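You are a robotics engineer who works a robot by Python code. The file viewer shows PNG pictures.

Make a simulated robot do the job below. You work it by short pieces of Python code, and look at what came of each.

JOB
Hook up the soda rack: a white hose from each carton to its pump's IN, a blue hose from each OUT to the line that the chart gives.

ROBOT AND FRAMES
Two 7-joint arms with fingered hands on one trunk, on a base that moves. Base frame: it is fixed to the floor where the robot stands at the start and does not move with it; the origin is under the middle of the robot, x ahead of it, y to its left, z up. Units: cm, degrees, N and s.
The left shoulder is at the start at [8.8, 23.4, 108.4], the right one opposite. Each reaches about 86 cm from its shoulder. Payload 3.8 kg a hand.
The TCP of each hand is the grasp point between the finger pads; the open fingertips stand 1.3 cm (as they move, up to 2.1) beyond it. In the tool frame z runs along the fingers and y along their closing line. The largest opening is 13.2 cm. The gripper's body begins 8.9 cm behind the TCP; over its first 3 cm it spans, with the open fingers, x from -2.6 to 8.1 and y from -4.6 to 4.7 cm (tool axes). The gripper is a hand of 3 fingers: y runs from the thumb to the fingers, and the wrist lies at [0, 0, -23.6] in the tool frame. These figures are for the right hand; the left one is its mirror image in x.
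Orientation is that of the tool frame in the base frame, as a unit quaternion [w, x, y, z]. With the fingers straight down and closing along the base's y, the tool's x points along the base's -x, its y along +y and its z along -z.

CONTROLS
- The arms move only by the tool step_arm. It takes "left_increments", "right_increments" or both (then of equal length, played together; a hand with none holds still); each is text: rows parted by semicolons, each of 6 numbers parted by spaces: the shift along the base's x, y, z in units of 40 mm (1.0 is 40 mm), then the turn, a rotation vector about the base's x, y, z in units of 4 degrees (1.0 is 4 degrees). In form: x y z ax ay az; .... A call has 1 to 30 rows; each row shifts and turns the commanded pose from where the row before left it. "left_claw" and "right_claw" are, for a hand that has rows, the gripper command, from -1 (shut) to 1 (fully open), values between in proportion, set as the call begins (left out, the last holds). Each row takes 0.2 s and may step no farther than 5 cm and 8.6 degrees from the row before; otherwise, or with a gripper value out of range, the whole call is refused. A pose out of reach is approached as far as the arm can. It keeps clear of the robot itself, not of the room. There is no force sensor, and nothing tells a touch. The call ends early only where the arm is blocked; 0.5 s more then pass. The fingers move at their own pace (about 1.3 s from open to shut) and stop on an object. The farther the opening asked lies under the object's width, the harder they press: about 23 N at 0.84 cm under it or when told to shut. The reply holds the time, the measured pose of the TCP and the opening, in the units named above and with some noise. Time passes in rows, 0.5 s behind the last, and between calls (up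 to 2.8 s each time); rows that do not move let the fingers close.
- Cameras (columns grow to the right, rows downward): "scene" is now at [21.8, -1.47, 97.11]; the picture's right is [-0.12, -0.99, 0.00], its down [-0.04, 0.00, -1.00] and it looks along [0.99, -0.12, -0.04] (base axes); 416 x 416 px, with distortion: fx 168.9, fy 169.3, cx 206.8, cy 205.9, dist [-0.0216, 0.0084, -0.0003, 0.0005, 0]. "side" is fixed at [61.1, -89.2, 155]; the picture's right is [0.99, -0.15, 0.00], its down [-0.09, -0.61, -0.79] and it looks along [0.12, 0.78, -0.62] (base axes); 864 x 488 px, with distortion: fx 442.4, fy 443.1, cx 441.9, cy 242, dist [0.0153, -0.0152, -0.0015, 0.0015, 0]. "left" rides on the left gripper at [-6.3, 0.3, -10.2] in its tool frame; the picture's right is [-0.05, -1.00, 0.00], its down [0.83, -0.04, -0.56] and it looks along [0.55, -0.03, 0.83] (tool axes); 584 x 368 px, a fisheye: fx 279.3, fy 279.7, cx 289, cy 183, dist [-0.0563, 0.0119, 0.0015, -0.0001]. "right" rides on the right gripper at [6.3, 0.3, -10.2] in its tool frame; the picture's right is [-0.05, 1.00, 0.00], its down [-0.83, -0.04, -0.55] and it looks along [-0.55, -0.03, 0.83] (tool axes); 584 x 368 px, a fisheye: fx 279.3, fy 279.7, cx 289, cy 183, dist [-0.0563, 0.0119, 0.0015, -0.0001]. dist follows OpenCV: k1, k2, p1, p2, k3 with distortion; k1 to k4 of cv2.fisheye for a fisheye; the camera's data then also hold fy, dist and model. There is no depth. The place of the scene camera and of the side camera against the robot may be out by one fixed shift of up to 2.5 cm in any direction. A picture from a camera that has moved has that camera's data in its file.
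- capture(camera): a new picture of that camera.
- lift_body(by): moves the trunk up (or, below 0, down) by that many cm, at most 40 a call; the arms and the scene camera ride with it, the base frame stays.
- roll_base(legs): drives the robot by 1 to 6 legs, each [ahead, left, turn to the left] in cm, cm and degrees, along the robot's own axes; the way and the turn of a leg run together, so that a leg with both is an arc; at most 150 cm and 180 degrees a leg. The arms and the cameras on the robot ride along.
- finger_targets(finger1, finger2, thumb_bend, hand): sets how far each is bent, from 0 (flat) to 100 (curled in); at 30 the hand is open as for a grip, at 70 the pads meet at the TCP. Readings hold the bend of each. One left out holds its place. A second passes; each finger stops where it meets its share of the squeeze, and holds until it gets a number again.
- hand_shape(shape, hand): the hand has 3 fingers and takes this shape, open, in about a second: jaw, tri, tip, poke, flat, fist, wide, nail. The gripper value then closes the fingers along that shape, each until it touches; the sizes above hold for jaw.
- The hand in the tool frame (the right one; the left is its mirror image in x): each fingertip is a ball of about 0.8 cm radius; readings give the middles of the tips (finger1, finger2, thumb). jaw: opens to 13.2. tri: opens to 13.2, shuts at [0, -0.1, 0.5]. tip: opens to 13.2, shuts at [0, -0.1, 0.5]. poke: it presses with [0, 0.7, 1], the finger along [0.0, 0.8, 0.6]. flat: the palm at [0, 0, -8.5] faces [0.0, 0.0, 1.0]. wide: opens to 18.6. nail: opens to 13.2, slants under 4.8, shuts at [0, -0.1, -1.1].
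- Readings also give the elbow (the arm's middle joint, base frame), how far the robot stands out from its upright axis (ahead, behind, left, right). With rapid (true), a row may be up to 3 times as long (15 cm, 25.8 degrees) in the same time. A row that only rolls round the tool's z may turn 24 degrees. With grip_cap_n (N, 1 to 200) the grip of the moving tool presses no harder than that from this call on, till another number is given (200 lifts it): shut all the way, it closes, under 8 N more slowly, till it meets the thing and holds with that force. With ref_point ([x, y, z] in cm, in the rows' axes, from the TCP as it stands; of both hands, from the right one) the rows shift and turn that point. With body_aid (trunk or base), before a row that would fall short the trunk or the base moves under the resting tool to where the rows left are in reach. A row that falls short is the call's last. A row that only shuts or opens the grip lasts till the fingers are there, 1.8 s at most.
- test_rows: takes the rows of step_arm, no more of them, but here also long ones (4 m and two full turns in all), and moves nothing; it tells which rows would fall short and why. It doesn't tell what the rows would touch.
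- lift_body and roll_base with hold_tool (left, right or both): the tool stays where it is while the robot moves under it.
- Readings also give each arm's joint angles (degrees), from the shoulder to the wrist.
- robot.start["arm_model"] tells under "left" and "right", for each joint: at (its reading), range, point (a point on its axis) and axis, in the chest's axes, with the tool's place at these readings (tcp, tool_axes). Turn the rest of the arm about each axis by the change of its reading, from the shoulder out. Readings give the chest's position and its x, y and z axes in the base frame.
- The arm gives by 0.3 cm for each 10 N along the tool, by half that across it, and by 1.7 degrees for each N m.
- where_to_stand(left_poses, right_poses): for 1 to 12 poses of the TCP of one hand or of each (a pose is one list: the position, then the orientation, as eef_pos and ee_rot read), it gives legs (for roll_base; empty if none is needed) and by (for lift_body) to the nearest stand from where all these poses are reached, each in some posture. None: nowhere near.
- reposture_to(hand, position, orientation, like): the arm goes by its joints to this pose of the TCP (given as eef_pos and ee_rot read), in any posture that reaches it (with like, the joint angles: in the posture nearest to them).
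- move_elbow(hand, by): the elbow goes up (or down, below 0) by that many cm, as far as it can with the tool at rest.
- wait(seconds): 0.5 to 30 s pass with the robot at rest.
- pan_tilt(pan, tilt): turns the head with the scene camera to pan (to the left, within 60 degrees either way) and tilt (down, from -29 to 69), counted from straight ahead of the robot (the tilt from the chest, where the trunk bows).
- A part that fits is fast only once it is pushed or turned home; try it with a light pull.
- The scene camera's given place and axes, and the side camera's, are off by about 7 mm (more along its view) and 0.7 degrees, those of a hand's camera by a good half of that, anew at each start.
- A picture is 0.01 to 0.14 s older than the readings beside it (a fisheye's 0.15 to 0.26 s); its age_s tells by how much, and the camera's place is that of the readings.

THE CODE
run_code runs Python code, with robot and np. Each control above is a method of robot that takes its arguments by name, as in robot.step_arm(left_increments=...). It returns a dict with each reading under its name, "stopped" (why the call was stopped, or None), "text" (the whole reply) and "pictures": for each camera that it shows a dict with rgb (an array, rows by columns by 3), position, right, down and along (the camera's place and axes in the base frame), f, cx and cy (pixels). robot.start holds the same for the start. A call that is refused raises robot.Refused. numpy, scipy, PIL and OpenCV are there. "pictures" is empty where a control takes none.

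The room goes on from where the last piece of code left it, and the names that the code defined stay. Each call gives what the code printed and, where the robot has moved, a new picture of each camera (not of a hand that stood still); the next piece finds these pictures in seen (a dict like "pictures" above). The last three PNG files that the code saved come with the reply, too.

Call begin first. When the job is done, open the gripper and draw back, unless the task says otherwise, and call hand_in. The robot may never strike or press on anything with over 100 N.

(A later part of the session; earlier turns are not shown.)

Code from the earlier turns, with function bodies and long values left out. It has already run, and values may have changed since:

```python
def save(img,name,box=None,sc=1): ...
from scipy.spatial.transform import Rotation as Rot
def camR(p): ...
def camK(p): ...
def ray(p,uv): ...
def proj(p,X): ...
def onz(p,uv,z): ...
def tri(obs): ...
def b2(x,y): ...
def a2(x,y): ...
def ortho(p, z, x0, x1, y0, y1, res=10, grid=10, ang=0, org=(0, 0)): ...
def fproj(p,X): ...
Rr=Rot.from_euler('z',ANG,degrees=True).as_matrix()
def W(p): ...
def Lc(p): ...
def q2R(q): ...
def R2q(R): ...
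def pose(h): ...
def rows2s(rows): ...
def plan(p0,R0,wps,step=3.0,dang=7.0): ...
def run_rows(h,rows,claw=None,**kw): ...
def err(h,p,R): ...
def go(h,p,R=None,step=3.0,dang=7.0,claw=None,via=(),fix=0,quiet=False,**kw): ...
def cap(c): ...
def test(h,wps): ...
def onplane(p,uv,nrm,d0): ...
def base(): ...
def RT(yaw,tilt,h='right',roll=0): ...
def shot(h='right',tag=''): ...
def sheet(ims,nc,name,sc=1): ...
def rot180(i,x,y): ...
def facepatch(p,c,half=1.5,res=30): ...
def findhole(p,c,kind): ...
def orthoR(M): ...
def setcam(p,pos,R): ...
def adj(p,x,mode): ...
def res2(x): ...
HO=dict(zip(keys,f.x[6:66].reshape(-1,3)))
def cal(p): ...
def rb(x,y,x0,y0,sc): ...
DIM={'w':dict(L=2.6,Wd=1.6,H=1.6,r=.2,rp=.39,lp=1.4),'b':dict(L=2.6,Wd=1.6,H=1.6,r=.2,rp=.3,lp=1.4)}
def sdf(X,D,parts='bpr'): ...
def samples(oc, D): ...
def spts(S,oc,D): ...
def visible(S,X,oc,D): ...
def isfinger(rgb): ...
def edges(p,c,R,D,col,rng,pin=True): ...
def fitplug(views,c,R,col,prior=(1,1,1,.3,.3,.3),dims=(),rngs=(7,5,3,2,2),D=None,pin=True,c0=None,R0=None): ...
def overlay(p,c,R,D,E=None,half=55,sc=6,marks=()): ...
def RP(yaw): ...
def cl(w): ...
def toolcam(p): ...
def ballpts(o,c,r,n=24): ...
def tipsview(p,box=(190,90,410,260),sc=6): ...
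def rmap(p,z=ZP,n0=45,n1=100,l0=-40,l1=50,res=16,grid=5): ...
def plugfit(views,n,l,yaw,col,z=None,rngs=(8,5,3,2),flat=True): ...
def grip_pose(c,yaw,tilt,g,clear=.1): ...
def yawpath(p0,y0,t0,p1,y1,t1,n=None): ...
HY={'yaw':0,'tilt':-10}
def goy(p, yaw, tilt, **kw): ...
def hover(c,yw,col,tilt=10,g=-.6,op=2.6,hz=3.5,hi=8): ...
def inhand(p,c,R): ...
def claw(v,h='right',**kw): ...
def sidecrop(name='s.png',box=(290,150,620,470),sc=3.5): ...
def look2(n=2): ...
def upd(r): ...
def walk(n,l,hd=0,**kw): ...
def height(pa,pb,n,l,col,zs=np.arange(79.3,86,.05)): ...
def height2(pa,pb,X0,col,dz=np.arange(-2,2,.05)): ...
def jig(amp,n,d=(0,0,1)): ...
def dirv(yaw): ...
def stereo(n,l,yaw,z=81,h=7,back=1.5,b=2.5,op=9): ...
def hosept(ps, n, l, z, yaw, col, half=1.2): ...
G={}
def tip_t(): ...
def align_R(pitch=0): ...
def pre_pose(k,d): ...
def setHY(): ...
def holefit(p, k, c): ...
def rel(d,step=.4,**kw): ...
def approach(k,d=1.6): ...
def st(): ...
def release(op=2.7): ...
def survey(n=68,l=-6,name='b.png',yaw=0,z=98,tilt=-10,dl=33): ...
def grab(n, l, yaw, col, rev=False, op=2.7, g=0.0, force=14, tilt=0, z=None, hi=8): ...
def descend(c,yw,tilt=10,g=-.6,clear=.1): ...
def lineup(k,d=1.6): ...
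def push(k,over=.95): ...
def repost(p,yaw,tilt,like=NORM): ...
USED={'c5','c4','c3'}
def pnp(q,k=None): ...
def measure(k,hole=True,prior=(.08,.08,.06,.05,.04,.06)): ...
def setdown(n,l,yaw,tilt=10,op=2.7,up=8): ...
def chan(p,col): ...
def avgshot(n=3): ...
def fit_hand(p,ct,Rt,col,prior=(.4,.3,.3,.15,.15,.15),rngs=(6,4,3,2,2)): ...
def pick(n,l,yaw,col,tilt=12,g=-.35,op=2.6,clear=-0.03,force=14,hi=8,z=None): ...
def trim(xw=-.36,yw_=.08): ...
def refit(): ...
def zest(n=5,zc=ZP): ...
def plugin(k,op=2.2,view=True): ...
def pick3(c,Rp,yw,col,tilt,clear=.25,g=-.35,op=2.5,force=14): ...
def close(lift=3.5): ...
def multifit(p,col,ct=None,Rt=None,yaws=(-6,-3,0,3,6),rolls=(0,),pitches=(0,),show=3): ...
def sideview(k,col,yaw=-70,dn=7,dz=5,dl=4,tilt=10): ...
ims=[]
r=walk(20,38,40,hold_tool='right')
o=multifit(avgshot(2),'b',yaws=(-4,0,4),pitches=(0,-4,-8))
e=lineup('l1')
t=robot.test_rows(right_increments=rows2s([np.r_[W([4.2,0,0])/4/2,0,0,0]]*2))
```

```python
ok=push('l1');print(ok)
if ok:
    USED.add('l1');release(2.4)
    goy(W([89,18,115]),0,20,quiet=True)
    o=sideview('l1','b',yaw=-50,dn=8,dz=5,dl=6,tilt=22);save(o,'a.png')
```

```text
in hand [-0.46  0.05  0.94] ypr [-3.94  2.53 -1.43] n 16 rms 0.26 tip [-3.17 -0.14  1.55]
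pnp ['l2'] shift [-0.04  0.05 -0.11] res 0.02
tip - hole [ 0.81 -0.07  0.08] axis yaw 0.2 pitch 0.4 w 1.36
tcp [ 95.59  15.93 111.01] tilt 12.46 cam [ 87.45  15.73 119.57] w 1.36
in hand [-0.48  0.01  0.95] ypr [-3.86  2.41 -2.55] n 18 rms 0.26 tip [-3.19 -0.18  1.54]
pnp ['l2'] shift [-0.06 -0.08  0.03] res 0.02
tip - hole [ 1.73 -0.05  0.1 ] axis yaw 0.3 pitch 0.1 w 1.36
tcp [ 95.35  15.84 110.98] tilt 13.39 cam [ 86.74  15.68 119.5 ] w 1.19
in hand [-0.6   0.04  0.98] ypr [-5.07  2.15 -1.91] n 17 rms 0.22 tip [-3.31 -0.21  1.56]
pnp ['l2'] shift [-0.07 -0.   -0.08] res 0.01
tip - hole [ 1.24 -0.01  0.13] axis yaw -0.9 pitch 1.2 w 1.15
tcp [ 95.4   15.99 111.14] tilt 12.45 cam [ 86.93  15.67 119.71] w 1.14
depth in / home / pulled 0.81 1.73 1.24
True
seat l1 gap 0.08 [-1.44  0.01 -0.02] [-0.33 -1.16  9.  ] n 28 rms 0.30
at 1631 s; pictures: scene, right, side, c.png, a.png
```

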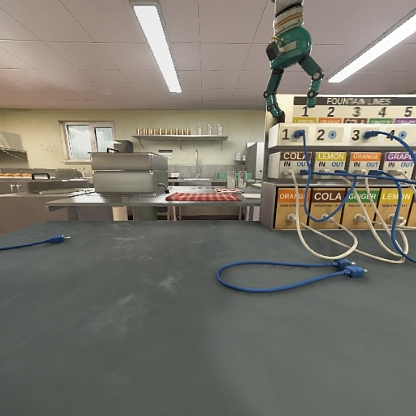

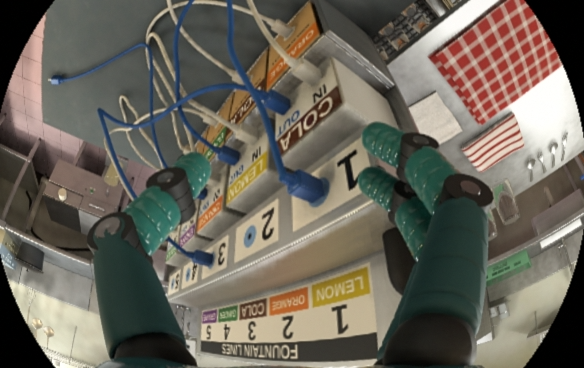

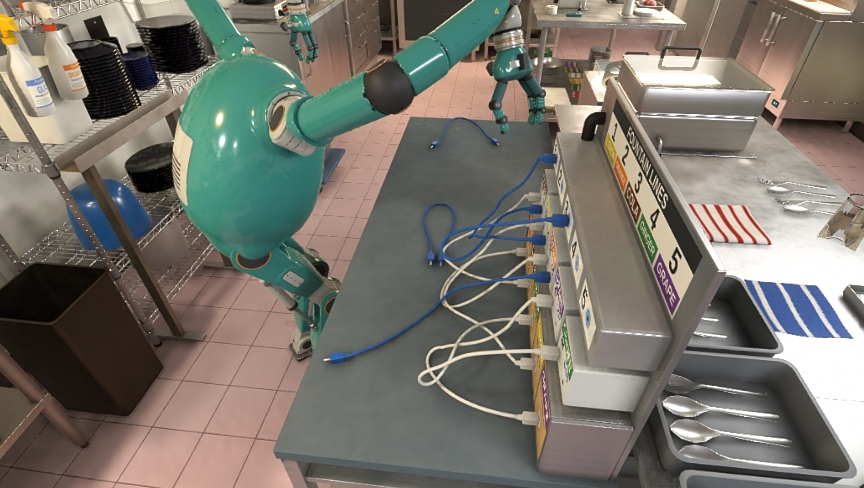

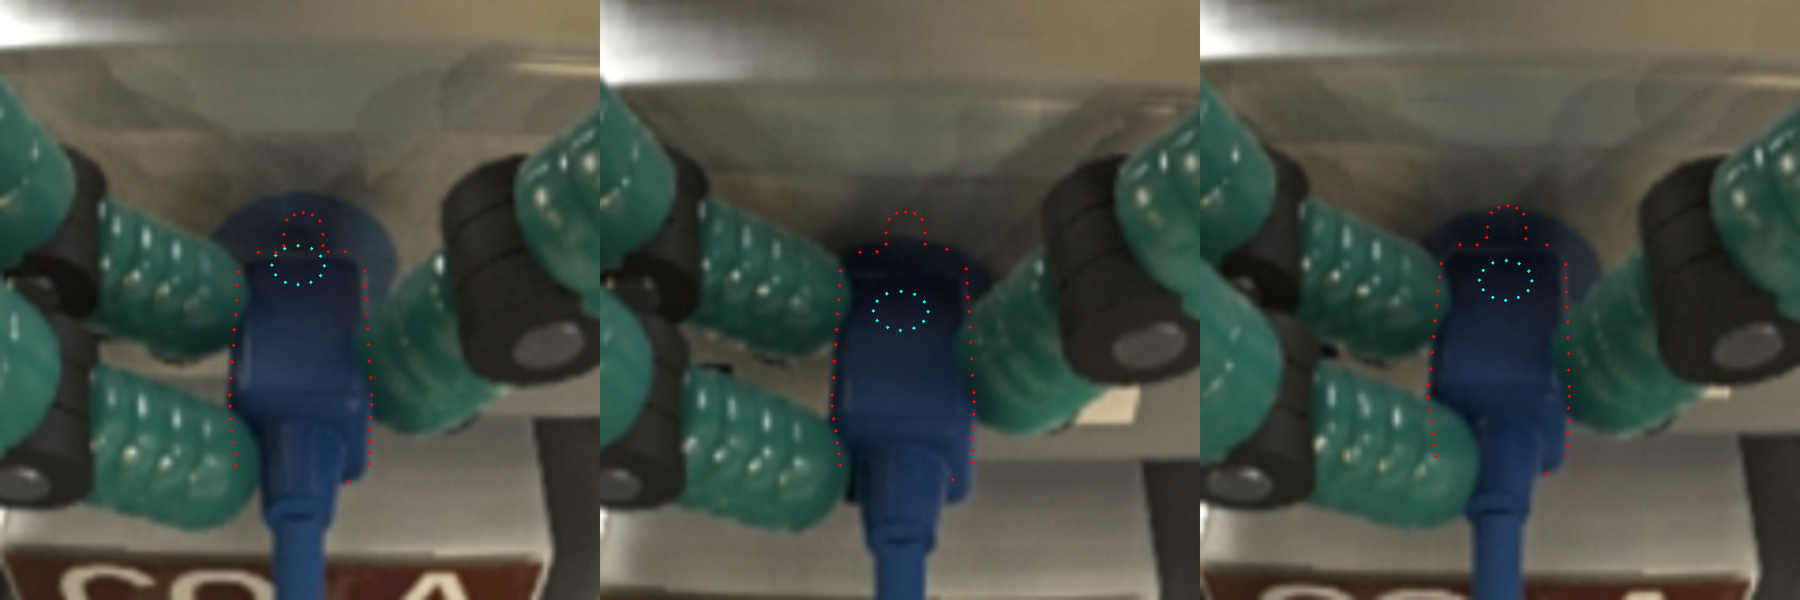

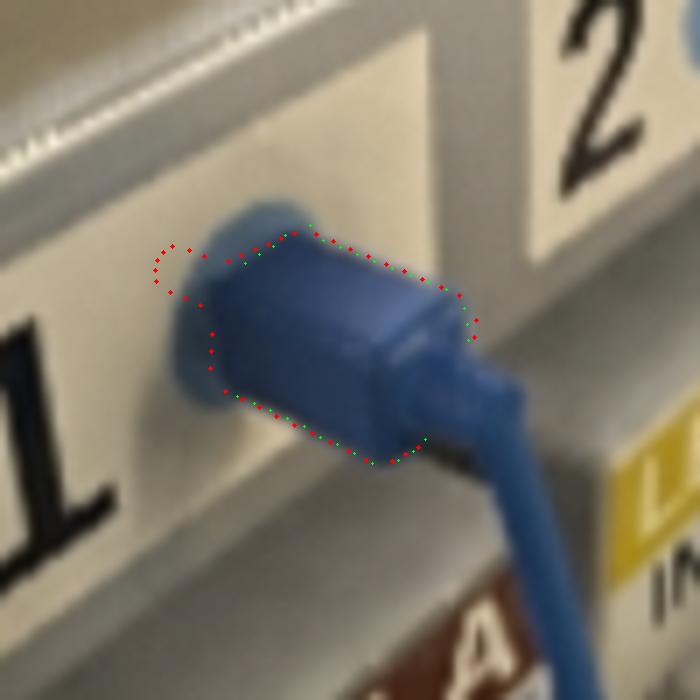

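```python
goy(W([84,20,118]),0,28,quiet=True,claw=cl(2.6))
r=walk(10,38,20);print(r['stopped'],r['right_joint angles'])
goy(W([58,16,108]),0,15,quiet=True)
r=walk(10,4,20);print(r['stopped'],r['right_joint angles'])
goy(W([54,-16,94]),-80,0,claw=cl(9));p=cal(shot())
save(rmap(p,n0=44,n1=72,l0=-34,l1=0,res=30),'b.png')
```

```text
base (array([ 9.96, 37.73]), 19.9) hand [ 63.67  -0.83 118.18]
None [-8.0, 100.4, 74.9, 101.9, 85.2, -115.8, -38.0]
base (array([9.79, 4.89]), 20.1) hand [ 58.31 -16.94 108.03]
None [-10.4, 108.6, 62.7, 121.6, 106.8, -98.0, -25.5]
go right rackpos [ 53.9  -16.15  93.93] err [0.13 0.12 0.07] [-0.16  0.17  0.24] w 8.76 j [-20.4, 110.1, 46.4, 128.9, 105.9, -80.8, 57.0]
at 1644 s; pictures: scene, right, left, side, b.png
```

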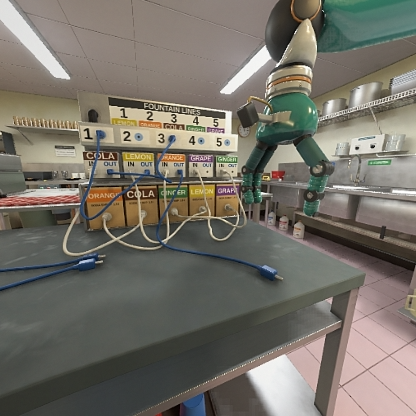

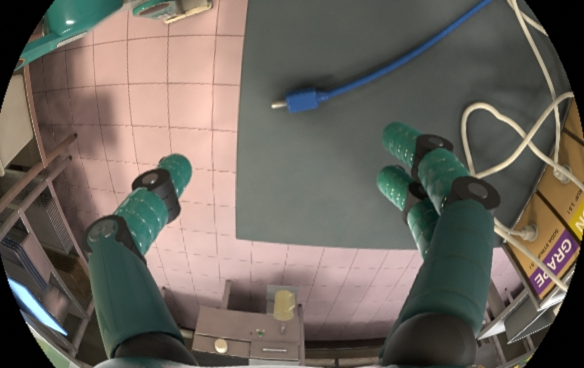

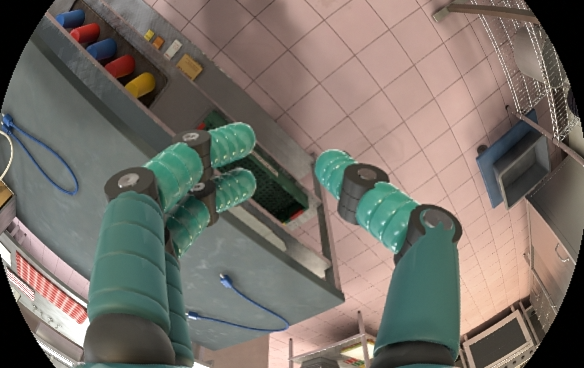

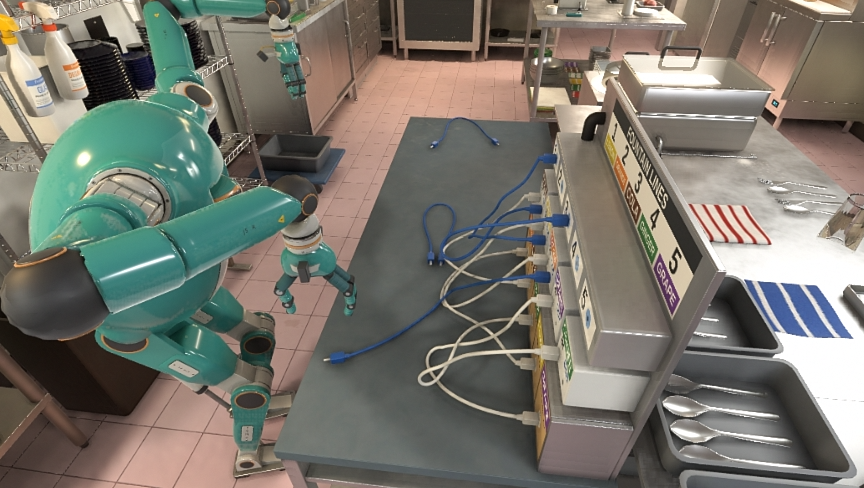

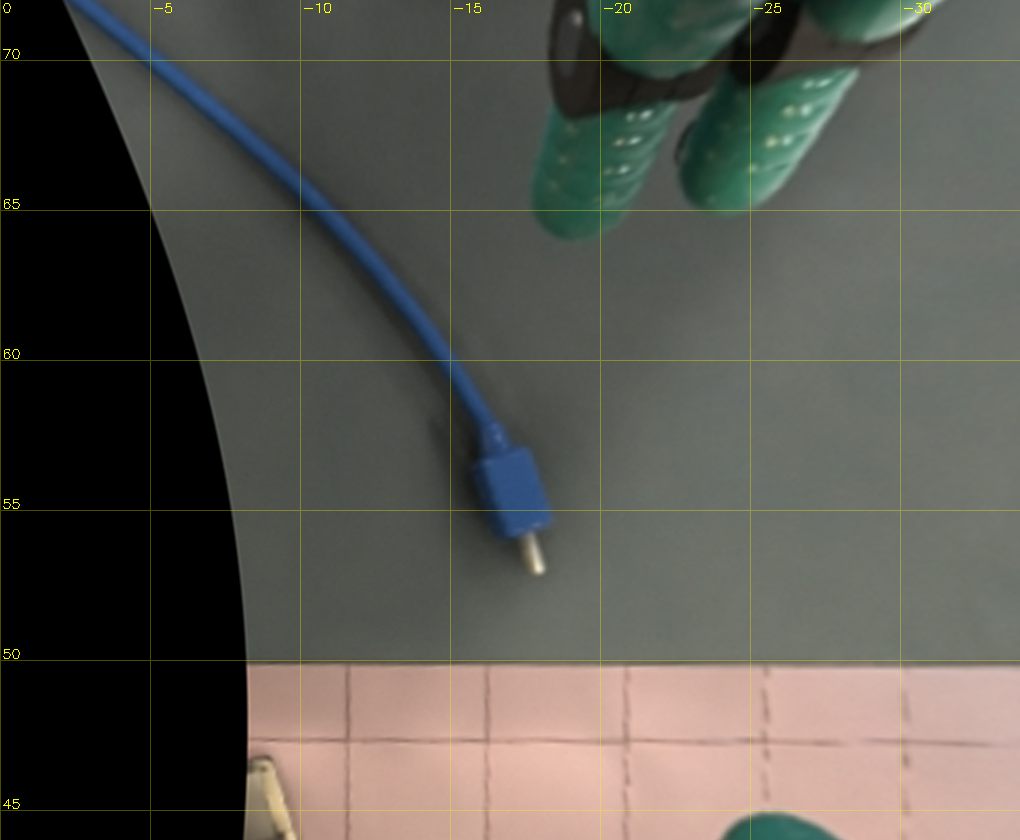

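```python
goy(W([55,-17,94]),-162,12,claw=cl(2.6))
pick(55.5,-17,-162,'b',tilt=14)
z1=zest(1);print(G['z0'])
sheet(G['ov'],2,'a.png')
```

```text
go right rackpos [ 55.07 -17.14  94.18] err [-0.03  0.15 -0.18] [-0.35  0.16 -0.01] w 2.57 j [-19.2, 119.9, 39.3, 116.3, 118.5, -83.1, 128.5]
go right rackpos [ 57.47 -16.26  84.32] err [-0.12 -0.    0.02] [ 0.39  0.1  -0.1 ] w 2.57 j [-40.8, 133.0, 39.9, 108.0, 118.2, -64.8, 123.4]
plug [ 55.43 -17.06  79.99] [-161.79    0.48   -0.8 ] n 41 rms 0.24
down: err [-0.02 -0.   -0.03]
expected [-0.2   0.24  0.9 ]
in hand [-0.28  0.08  0.88] ypr [ 0.57  5.59 -0.63] n 39 rms 0.16 tip [-2.96  0.1   1.63]
in hand [-0.29  0.08  0.89] ypr [ 0.54  5.72 -0.75] n 39 rms 0.15 tip [-2.96  0.1   1.64]
z in hand [0.94] 0.94
0.8925690589944777
at 1653 s; pictures: scene, right, side, a.png
```

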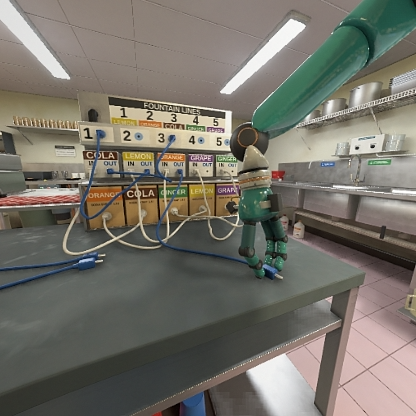

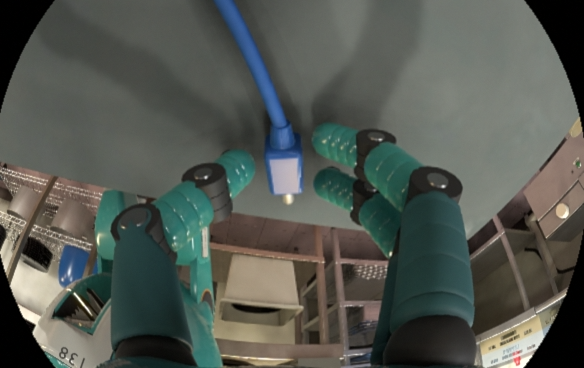

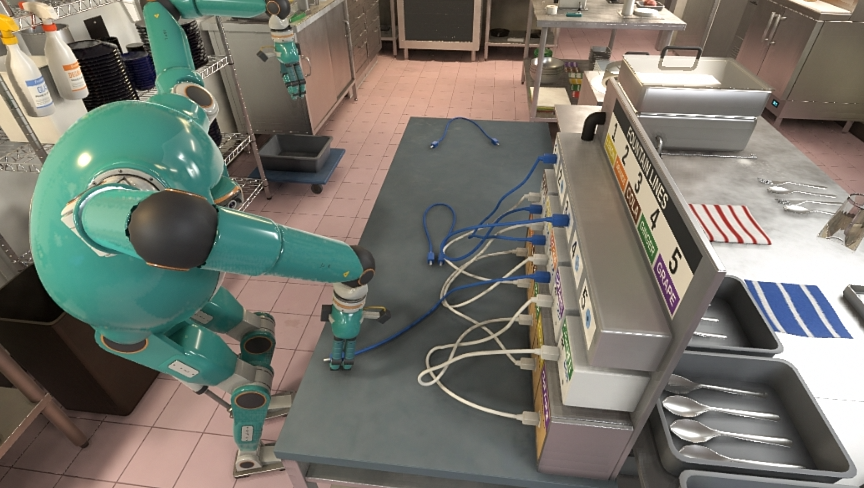

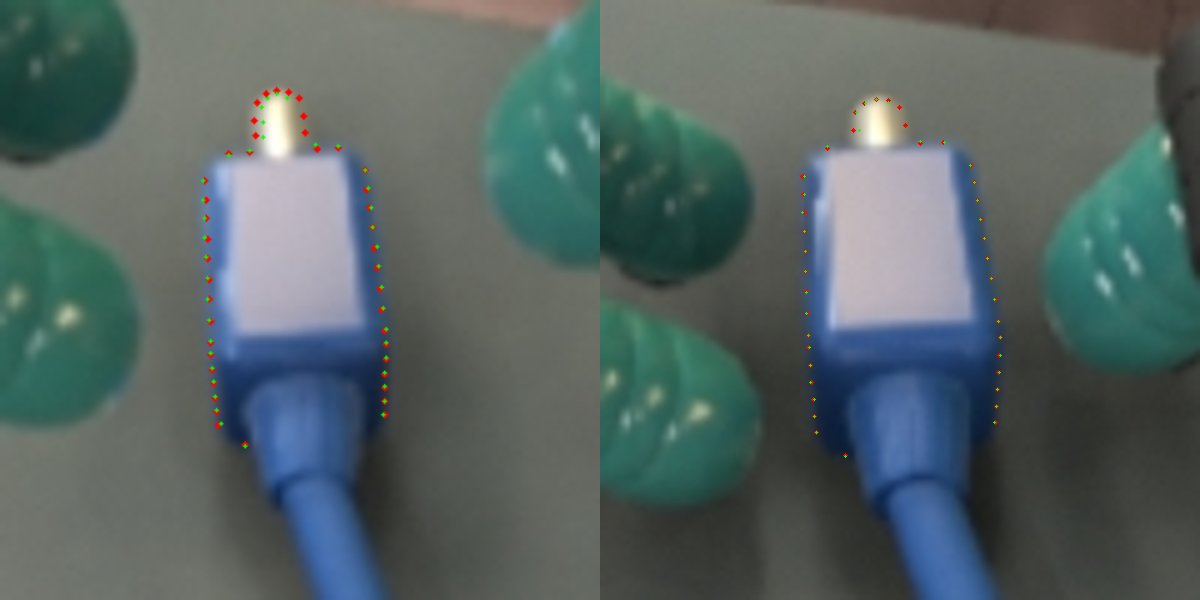

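```python
import inspect
close(4); print(HY, Lc(pose('right')[0]), base())
```

```text
w 1.42
score 18.4 [-0.4   0.12  0.9 ] [-4.9   4.84 -3.15] n 37 tip [-3.08 -0.12  1.61]
w 1.34
in hand [-0.39  0.11  0.9 ] ypr [-4.28  4.74 -0.94] n 36 rms 0.21 tip [-3.07 -0.1   1.6 ]
{'yaw': np.float64(-162.1005708256684), 'tilt': 14} [ 55.88 -16.87  84.68] (array([9.79, 4.86]), 20.1)
at 1656 s; pictures: scene, right, side, a.png
```

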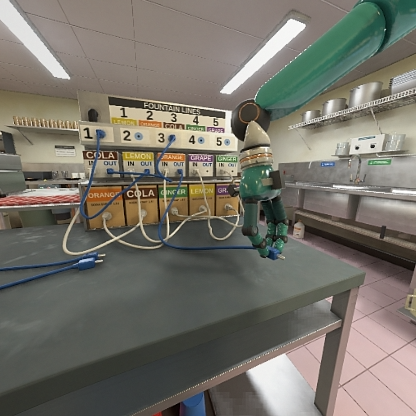

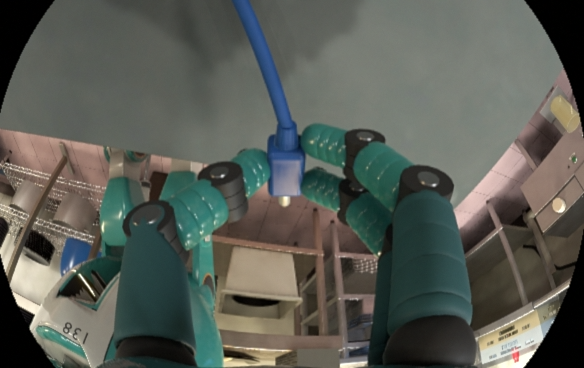

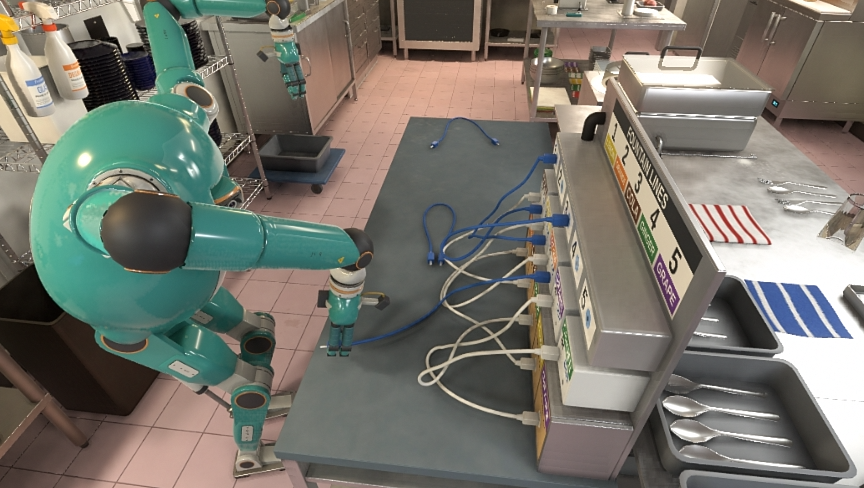

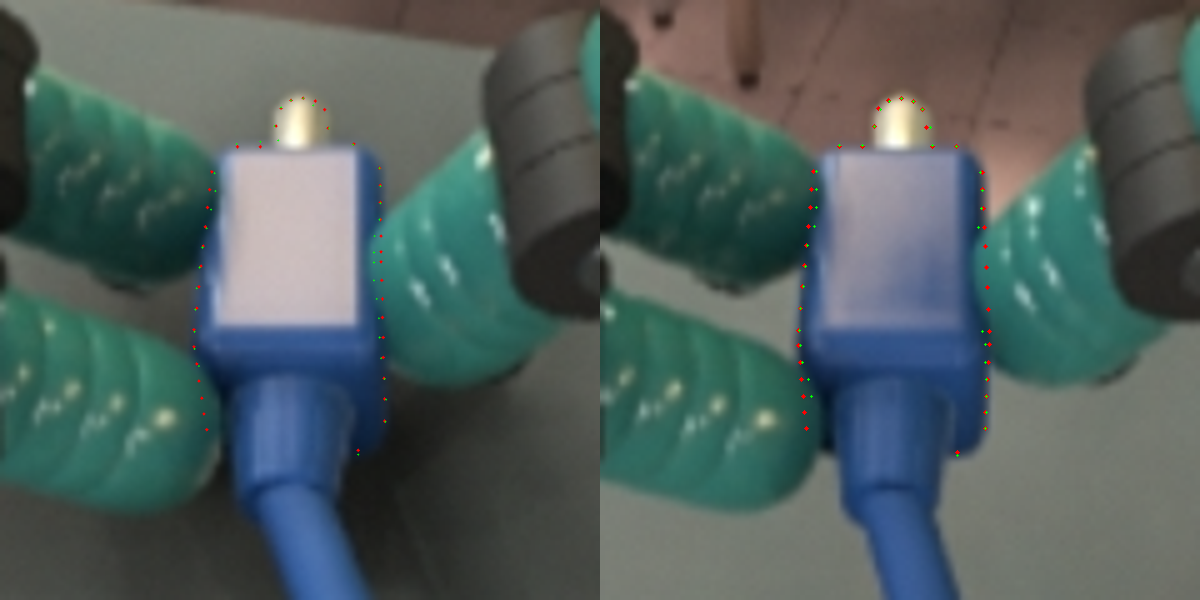

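```python
goy(W([58,-16,92]),-145,14,step=2,quiet=True)
goy(W([62,-14,100]),-110,14,step=2,quiet=True)
goy(W([67,-10,107]),-70,15,step=2)
print(HY, Lc(pose('right')[0]))
```

```text
go right rackpos [ 66.78  -9.91 107.02] err [ 0.19 -0.14 -0.02] [-0.36  0.12  0.13] w 1.34 j [-26.6, 142.6, 58.4, 89.9, 114.3, -94.2, 36.1]
{'yaw': np.float64(-70.13085820461586), 'tilt': 15} [ 66.78  -9.91 107.02]
at 1661 s; pictures: scene, right, side
```

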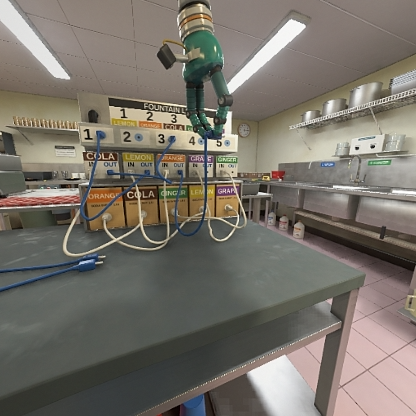

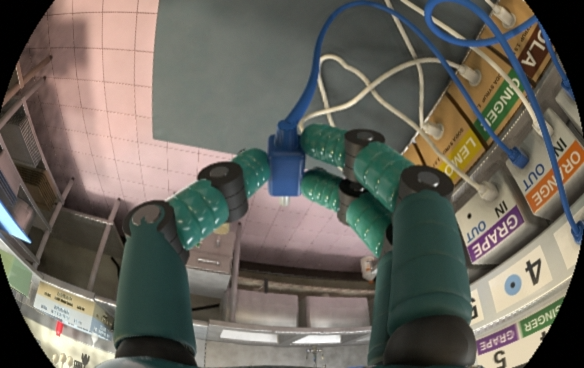

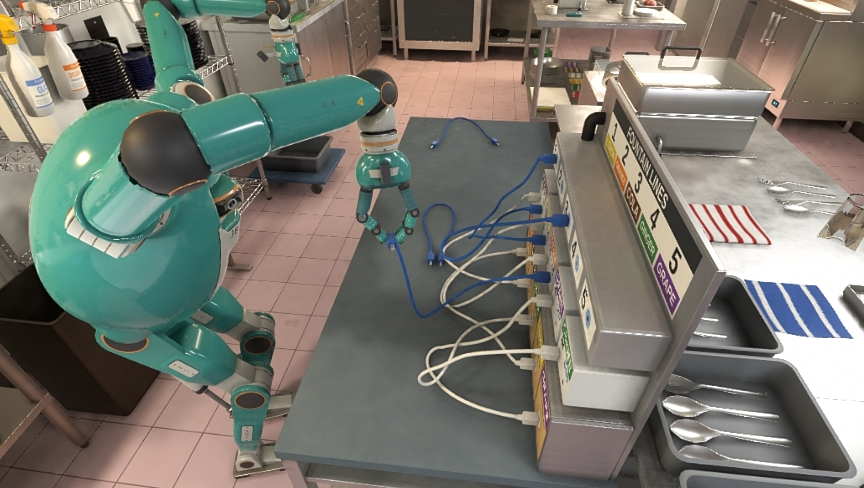

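```python
goy(W([72,-4,109]),-35,18,step=2,quiet=True)
walk(17,18,25,hold_tool='right')
goy(W([78,2,111]),-10,20,step=2)
walk(19.5,27,25,hold_tool='right')
goy(W([83,5,112]),0,18,step=2)
walk(20,27,40,hold_tool='right')
goy(W([87,4.8,111.4]),3,12,step=1.5)
o=multifit(avgshot(2),'b',yaws=(-4,0,4),pitches=(0,-4,-8));save(o,'a.png')
```

```text
!! right hand out of reach, approached as far as the arm can: row 6 (row 6: joint 2 at its end (1 is at the shoulder); short by 1.3 cm and 5.0 degrees)
base (array([17.17, 17.56]), 25.1) hand [ 71.23  -4.84 108.52]
go right rackpos [ 77.96   1.97 111.04] err [ 0.04  0.02 -0.04] [-0.1   0.07 -0.09] w 1.34 j [-37.7, 123.3, 82.7, 98.2, 97.3, -95.3, -21.8]
base (array([19.54, 27.33]), 25.2) hand [ 77.98   1.96 111.07]
go right rackpos [ 83.1    4.89 112.13] err [-0.07  0.13 -0.13] [ 0.13  0.07 -0.03] w 1.34 j [-34.9, 117.7, 79.0, 89.5, 99.1, -95.1, -45.1]
base (array([19.5 , 26.55]), 39.7) hand [ 82.99   4.84 112.17]
go right rackpos [ 87.09   4.74 111.29] err [-0.07  0.08  0.11] [ 0.17 -0.01 -0.13] w 1.26 j [-33.8, 101.6, 81.9, 84.2, 93.5, -107.7, -54.4]
score 19.4 [-0.35  0.08  0.9 ] [-4.83  3.23  1.08] n 30 tip [-3.05 -0.15  1.54]
score 19.3 [-0.35  0.08  0.9 ] [-4.8   3.45  1.17] n 30 tip [-3.05 -0.15  1.55]
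score 19.3 [-0.35  0.08  0.9 ] [-4.83  3.42  1.12] n 30 tip [-3.05 -0.15  1.54]
at 1677 s; pictures: scene, right, left, side, a.png
```

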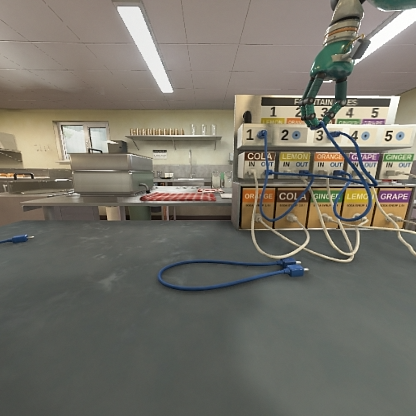

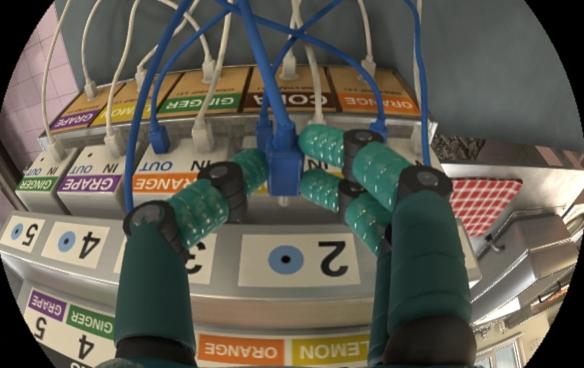

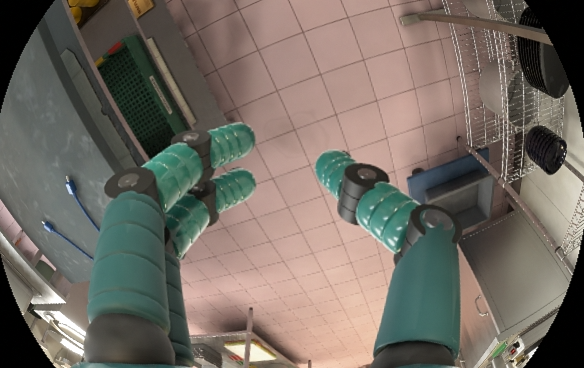

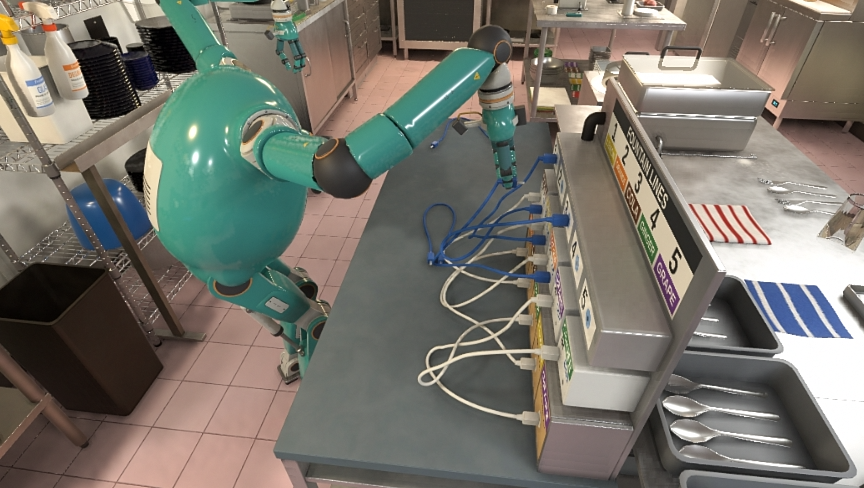

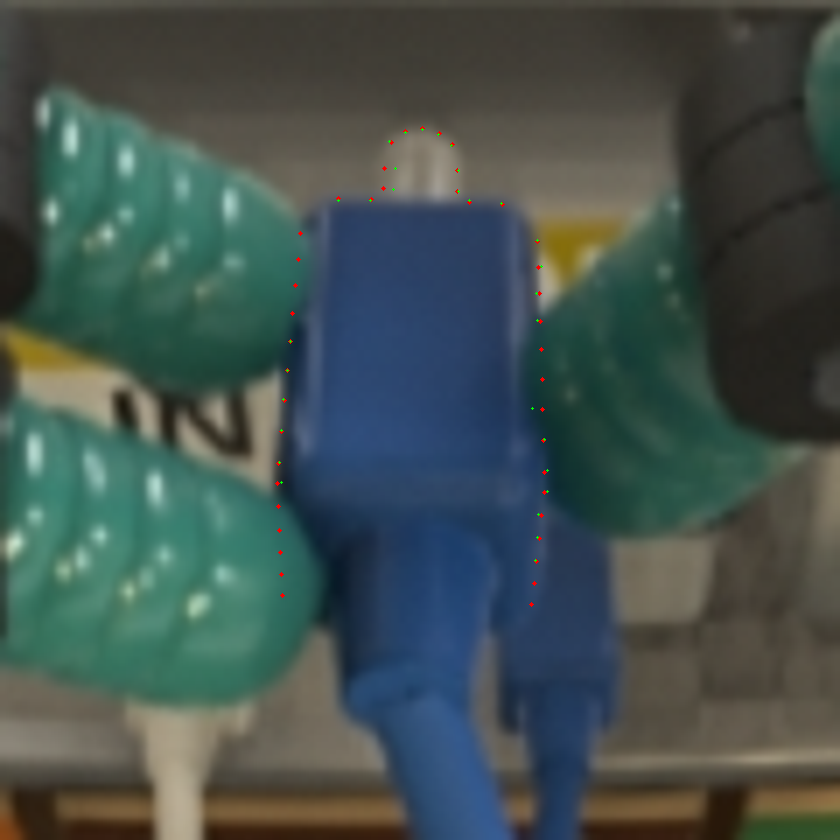

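```python
e=lineup('l2');print(e);save(G['im'],'b.png')
```

```text
in hand [-0.36  0.08  0.9 ] ypr [-4.22  3.76 -0.39] n 33 rms 0.18 tip [-3.05 -0.13  1.56]
go right rackpos [ 92.33   4.59 110.81] err [0.19 0.03 0.  ] [-0.13 -0.12 -0.09] w 1.26 j [-35.3, 108.0, 76.8, 70.6, 93.6, -100.6, -63.7]
in hand [-0.35  0.08  0.9 ] ypr [-4.29  3.94 -0.28] n 31 rms 0.22 tip [-3.04 -0.13  1.57]
pnp ['o4', 'l4', 'l2'] shift [-0.02  0.   -0.05] res 0.01
tip - hole [-1.71 -0.15 -0.05] axis yaw -0.0 pitch -0.2 w 1.26
in hand [-0.34  0.08  0.9 ] ypr [-4.33  3.92 -0.11] n 31 rms 0.20 tip [-3.03 -0.13  1.56]
pnp ['o4', 'l4', 'l2'] shift [-0.03  0.08  0.02] res 0.03
tip - hole [-1.32  0.09 -0.01] axis yaw -0.1 pitch -0.3 w 1.26
in hand [-0.33  0.09  0.9 ] ypr [-4.37  3.95 -0.25] n 31 rms 0.21 tip [-3.02 -0.13  1.57]
pnp ['o4', 'l4', 'l2'] shift [-0.02 -0.    0.  ] res 0.04
tip - hole [-1.44 -0.01 -0.02] axis yaw -0.1 pitch -0.3 w 1.21
[-1.44 -0.01 -0.02]
at 1683 s; pictures: scene, right, side, b.png
```

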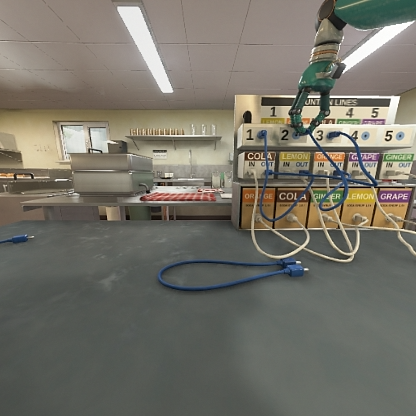

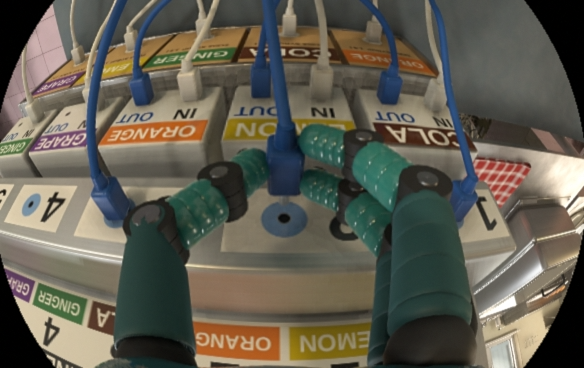

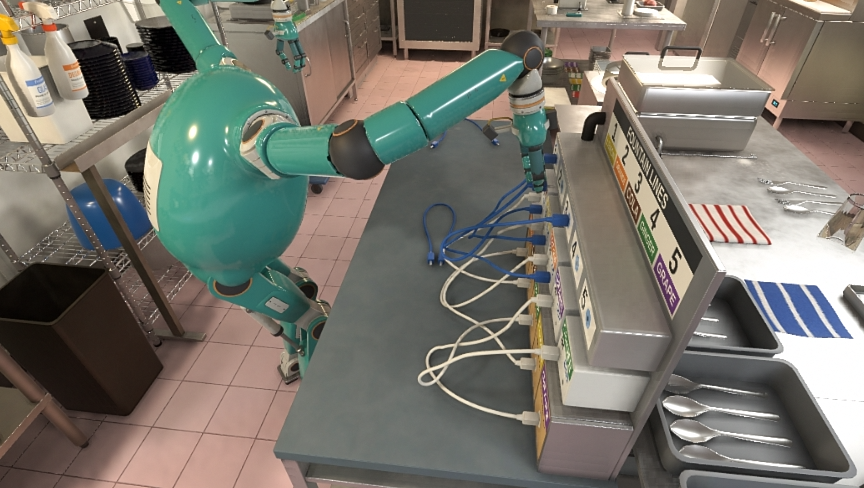

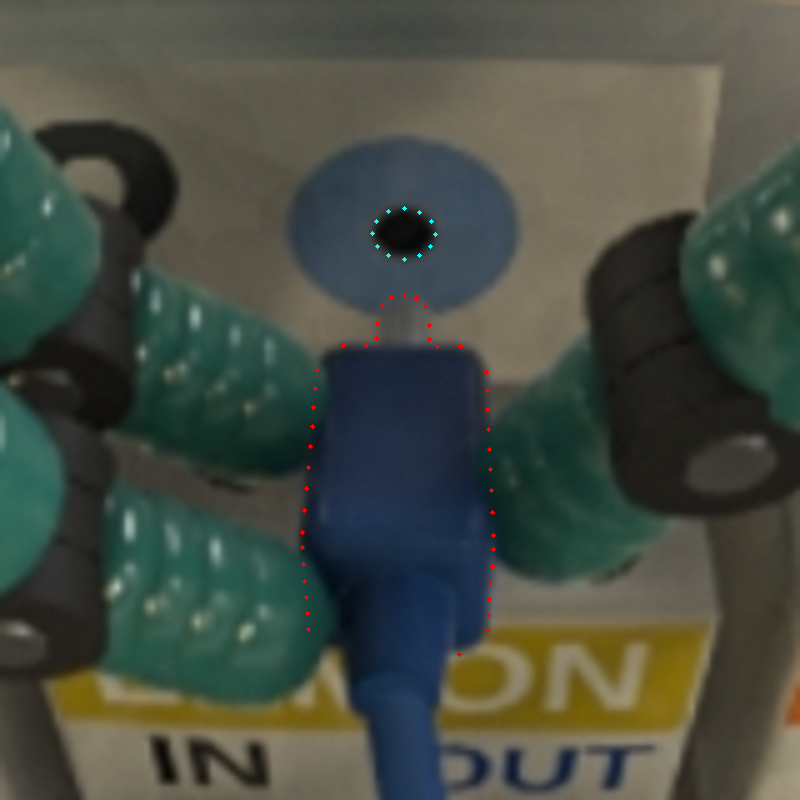

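```python
ok=push('l2');print(ok)
```

```text
in hand [-0.33  0.09  0.89] ypr [-4.75  3.91 -0.64] n 17 rms 0.18 tip [-3.02 -0.14  1.56]
pnp ['o4', 'l4'] shift [-0.05 -0.04 -0.04] res 0.03
tip - hole [ 0.8  -0.07  0.06] axis yaw -0.4 pitch -0.4 w 1.21
tcp [ 95.83   4.57 111.02] tilt 13.03 cam [ 87.29   4.35 119.53] w 1.22
in hand [-0.28  0.06  0.88] ypr [-3.82  4.06 -1.77] n 14 rms 0.26 tip [-2.97 -0.12  1.55]
tip - hole [ 1.55 -0.03  0.1 ] axis yaw 0.6 pitch -1.0 w 1.22
tcp [ 95.5    4.56 110.82] tilt 14.09 cam [ 86.82   4.28 119.13] w 1.25
in hand [-0.35  0.09  0.9 ] ypr [-3.4   3.86 -2.26] n 20 rms 0.25 tip [-3.04 -0.08  1.57]
pnp ['l4'] shift [ 0.02 -0.02  0.07] res 0.01
tip - hole [ 1.33 -0.08 -0.02] axis yaw 0.9 pitch 0.2 w 1.25
tcp [ 95.78   4.59 110.92] tilt 13.27 cam [ 87.22   4.26 119.39] w 1.35
depth in / home / pulled 0.8 1.55 1.33
True
at 1694 s; pictures: scene, right, side, c.png
```

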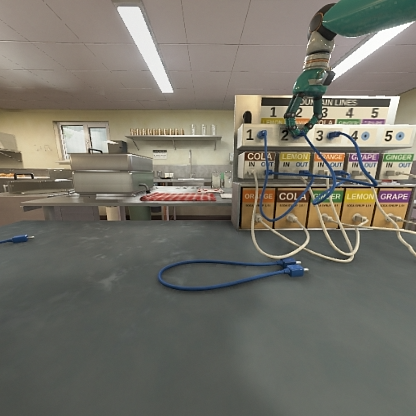

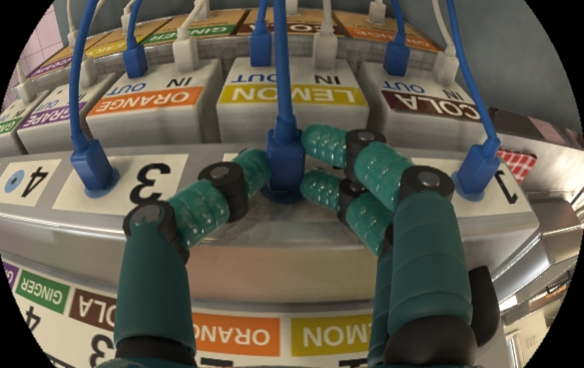

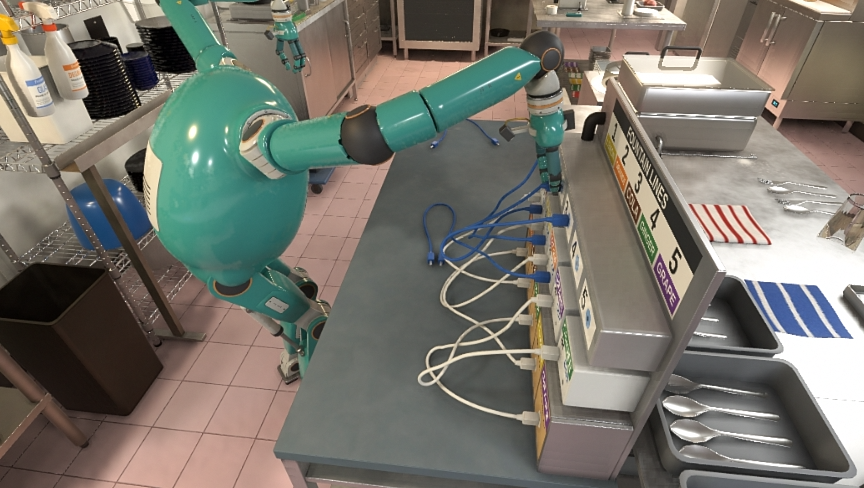

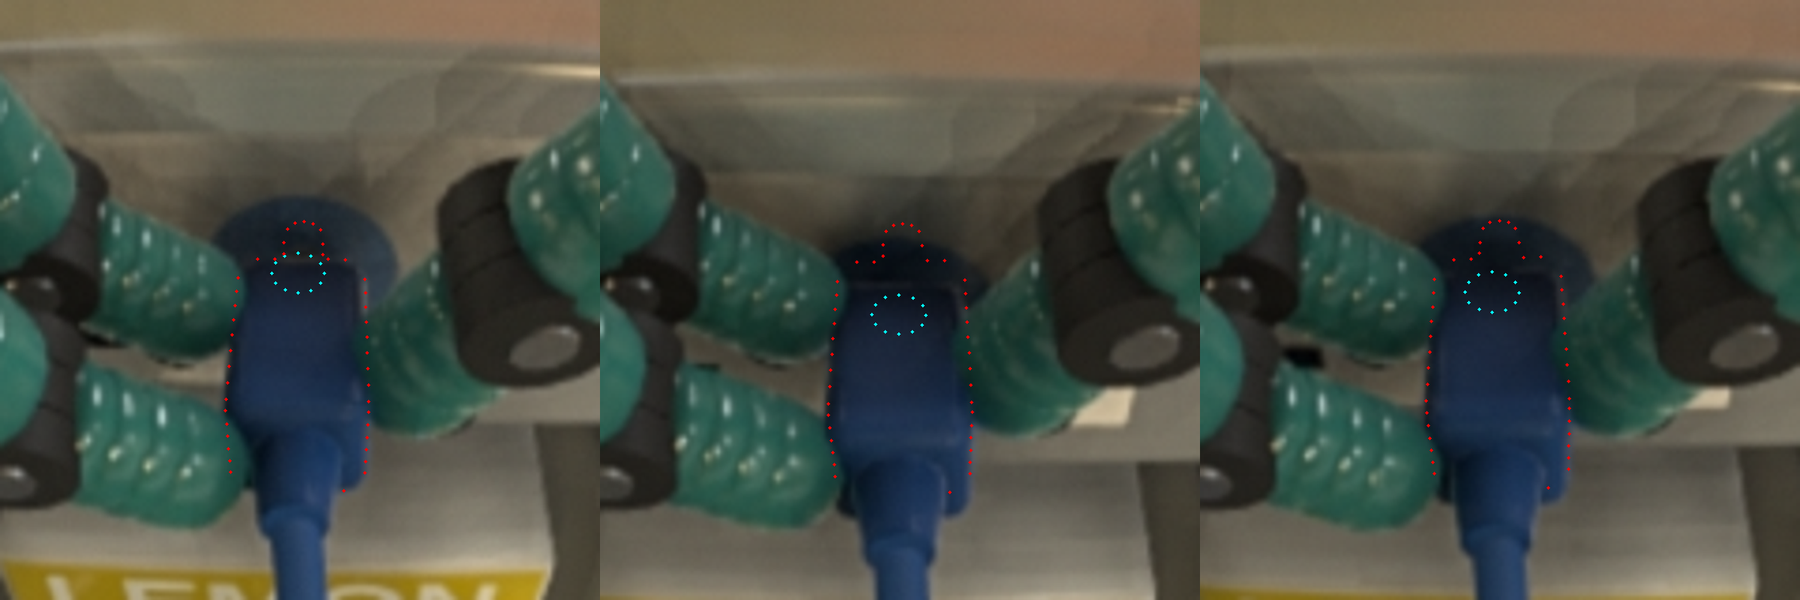

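```python
USED.add('l2');release(2.2)
goy(W([89,4.79+2,115]),0,20)
o=sideview('l2','b',yaw=-50,dn=8,dz=5,dl=6,tilt=22);save(o,'a.png')
```

```text
go right rackpos [ 88.92   6.93 114.97] err [ 0.04 -0.16  0.03] [0.17 0.08 0.27] w 2.1 j [-25.8, 104.8, 78.7, 84.6, 88.1, -106.7, -49.2]
seat l2 gap 0.22 [-1.58 -0.05  0.05] [-0.16  2.12 -0.8 ] n 28 rms 0.32
at 1701 s; pictures: scene, right, side, a.png
```

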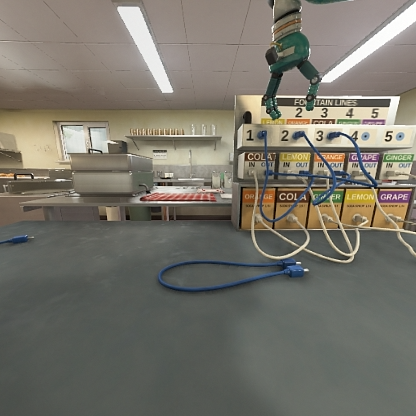

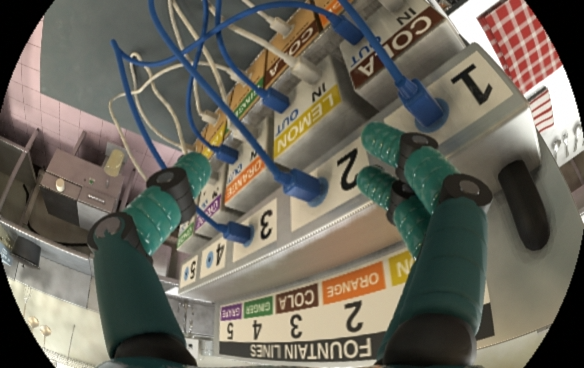

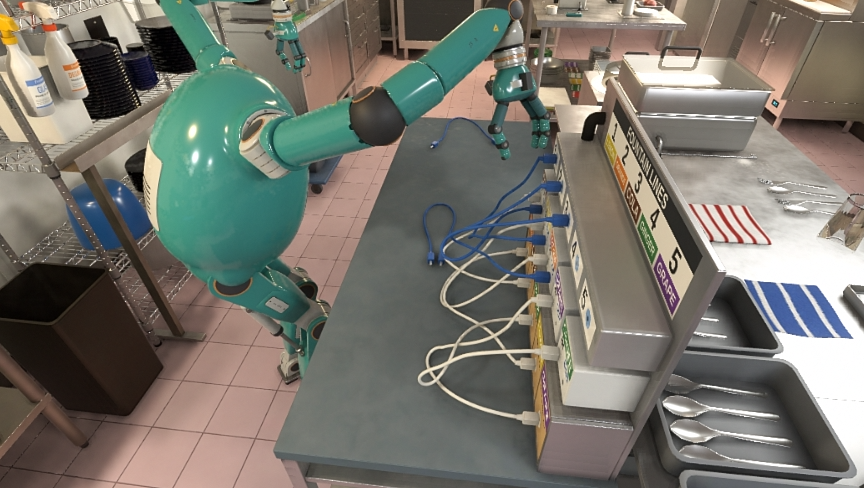

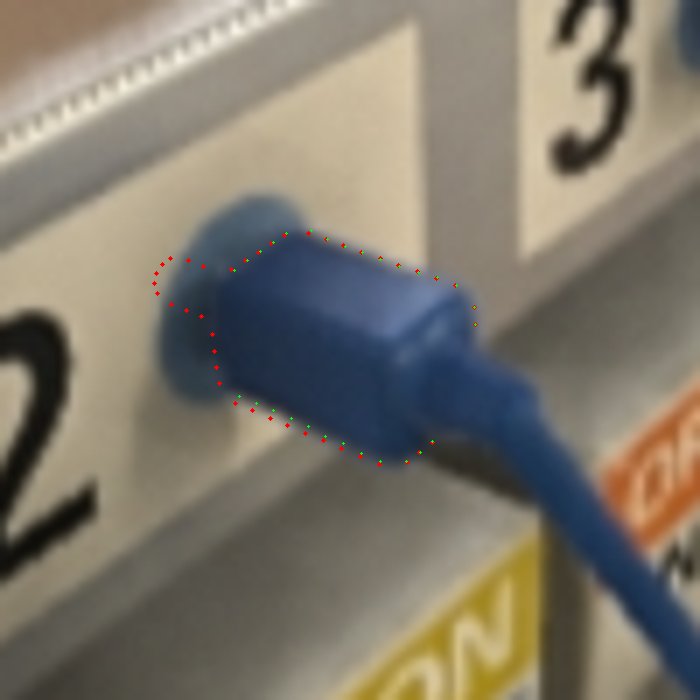

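```python
ims=[]
for k in ['l1','l2','l3']:
    h=HO[k];goy(W([h[0]-7,h[1]+6,h[2]+5.5]),-62,22,quiet=True,claw=cl(7))
    p=cal(avgshot(3));D=DIM['b']
    c,R,D,I=fitplug([p],W(h-[D['L']/2,0,0]),RP(0),'b',prior=(.6,.03,.03,.3,.05,.05),pin=False,rngs=(5,4,3,2))
    print('seat',k,'gap %.2f'%(h[0]-Lc(c)[0]-D['L']/2),Lc(c)-h,Rot.from_matrix(Rr.T@R).as_euler('ZYX',True),'n',I['n'],'rms %.2f'%I['rms'])
    ims.append(overlay(p,c,R,D,I['E'][0],45,7))
sheet(ims,3,'a.png')
```

```text
seat l1 gap 0.04 [-1.4   0.02 -0.02] [ 0.05 -0.88  9.3 ] n 22 rms 0.24
seat l2 gap 0.10 [-1.46 -0.05  0.06] [0.3  1.17 5.32] n 28 rms 0.24
seat l3 gap 0.06 [-1.42  0.07 -0.08] [ 0.48 -0.93  9.55] n 24 rms 0.29
at 1710 s; pictures: scene, right, side, a.png
```

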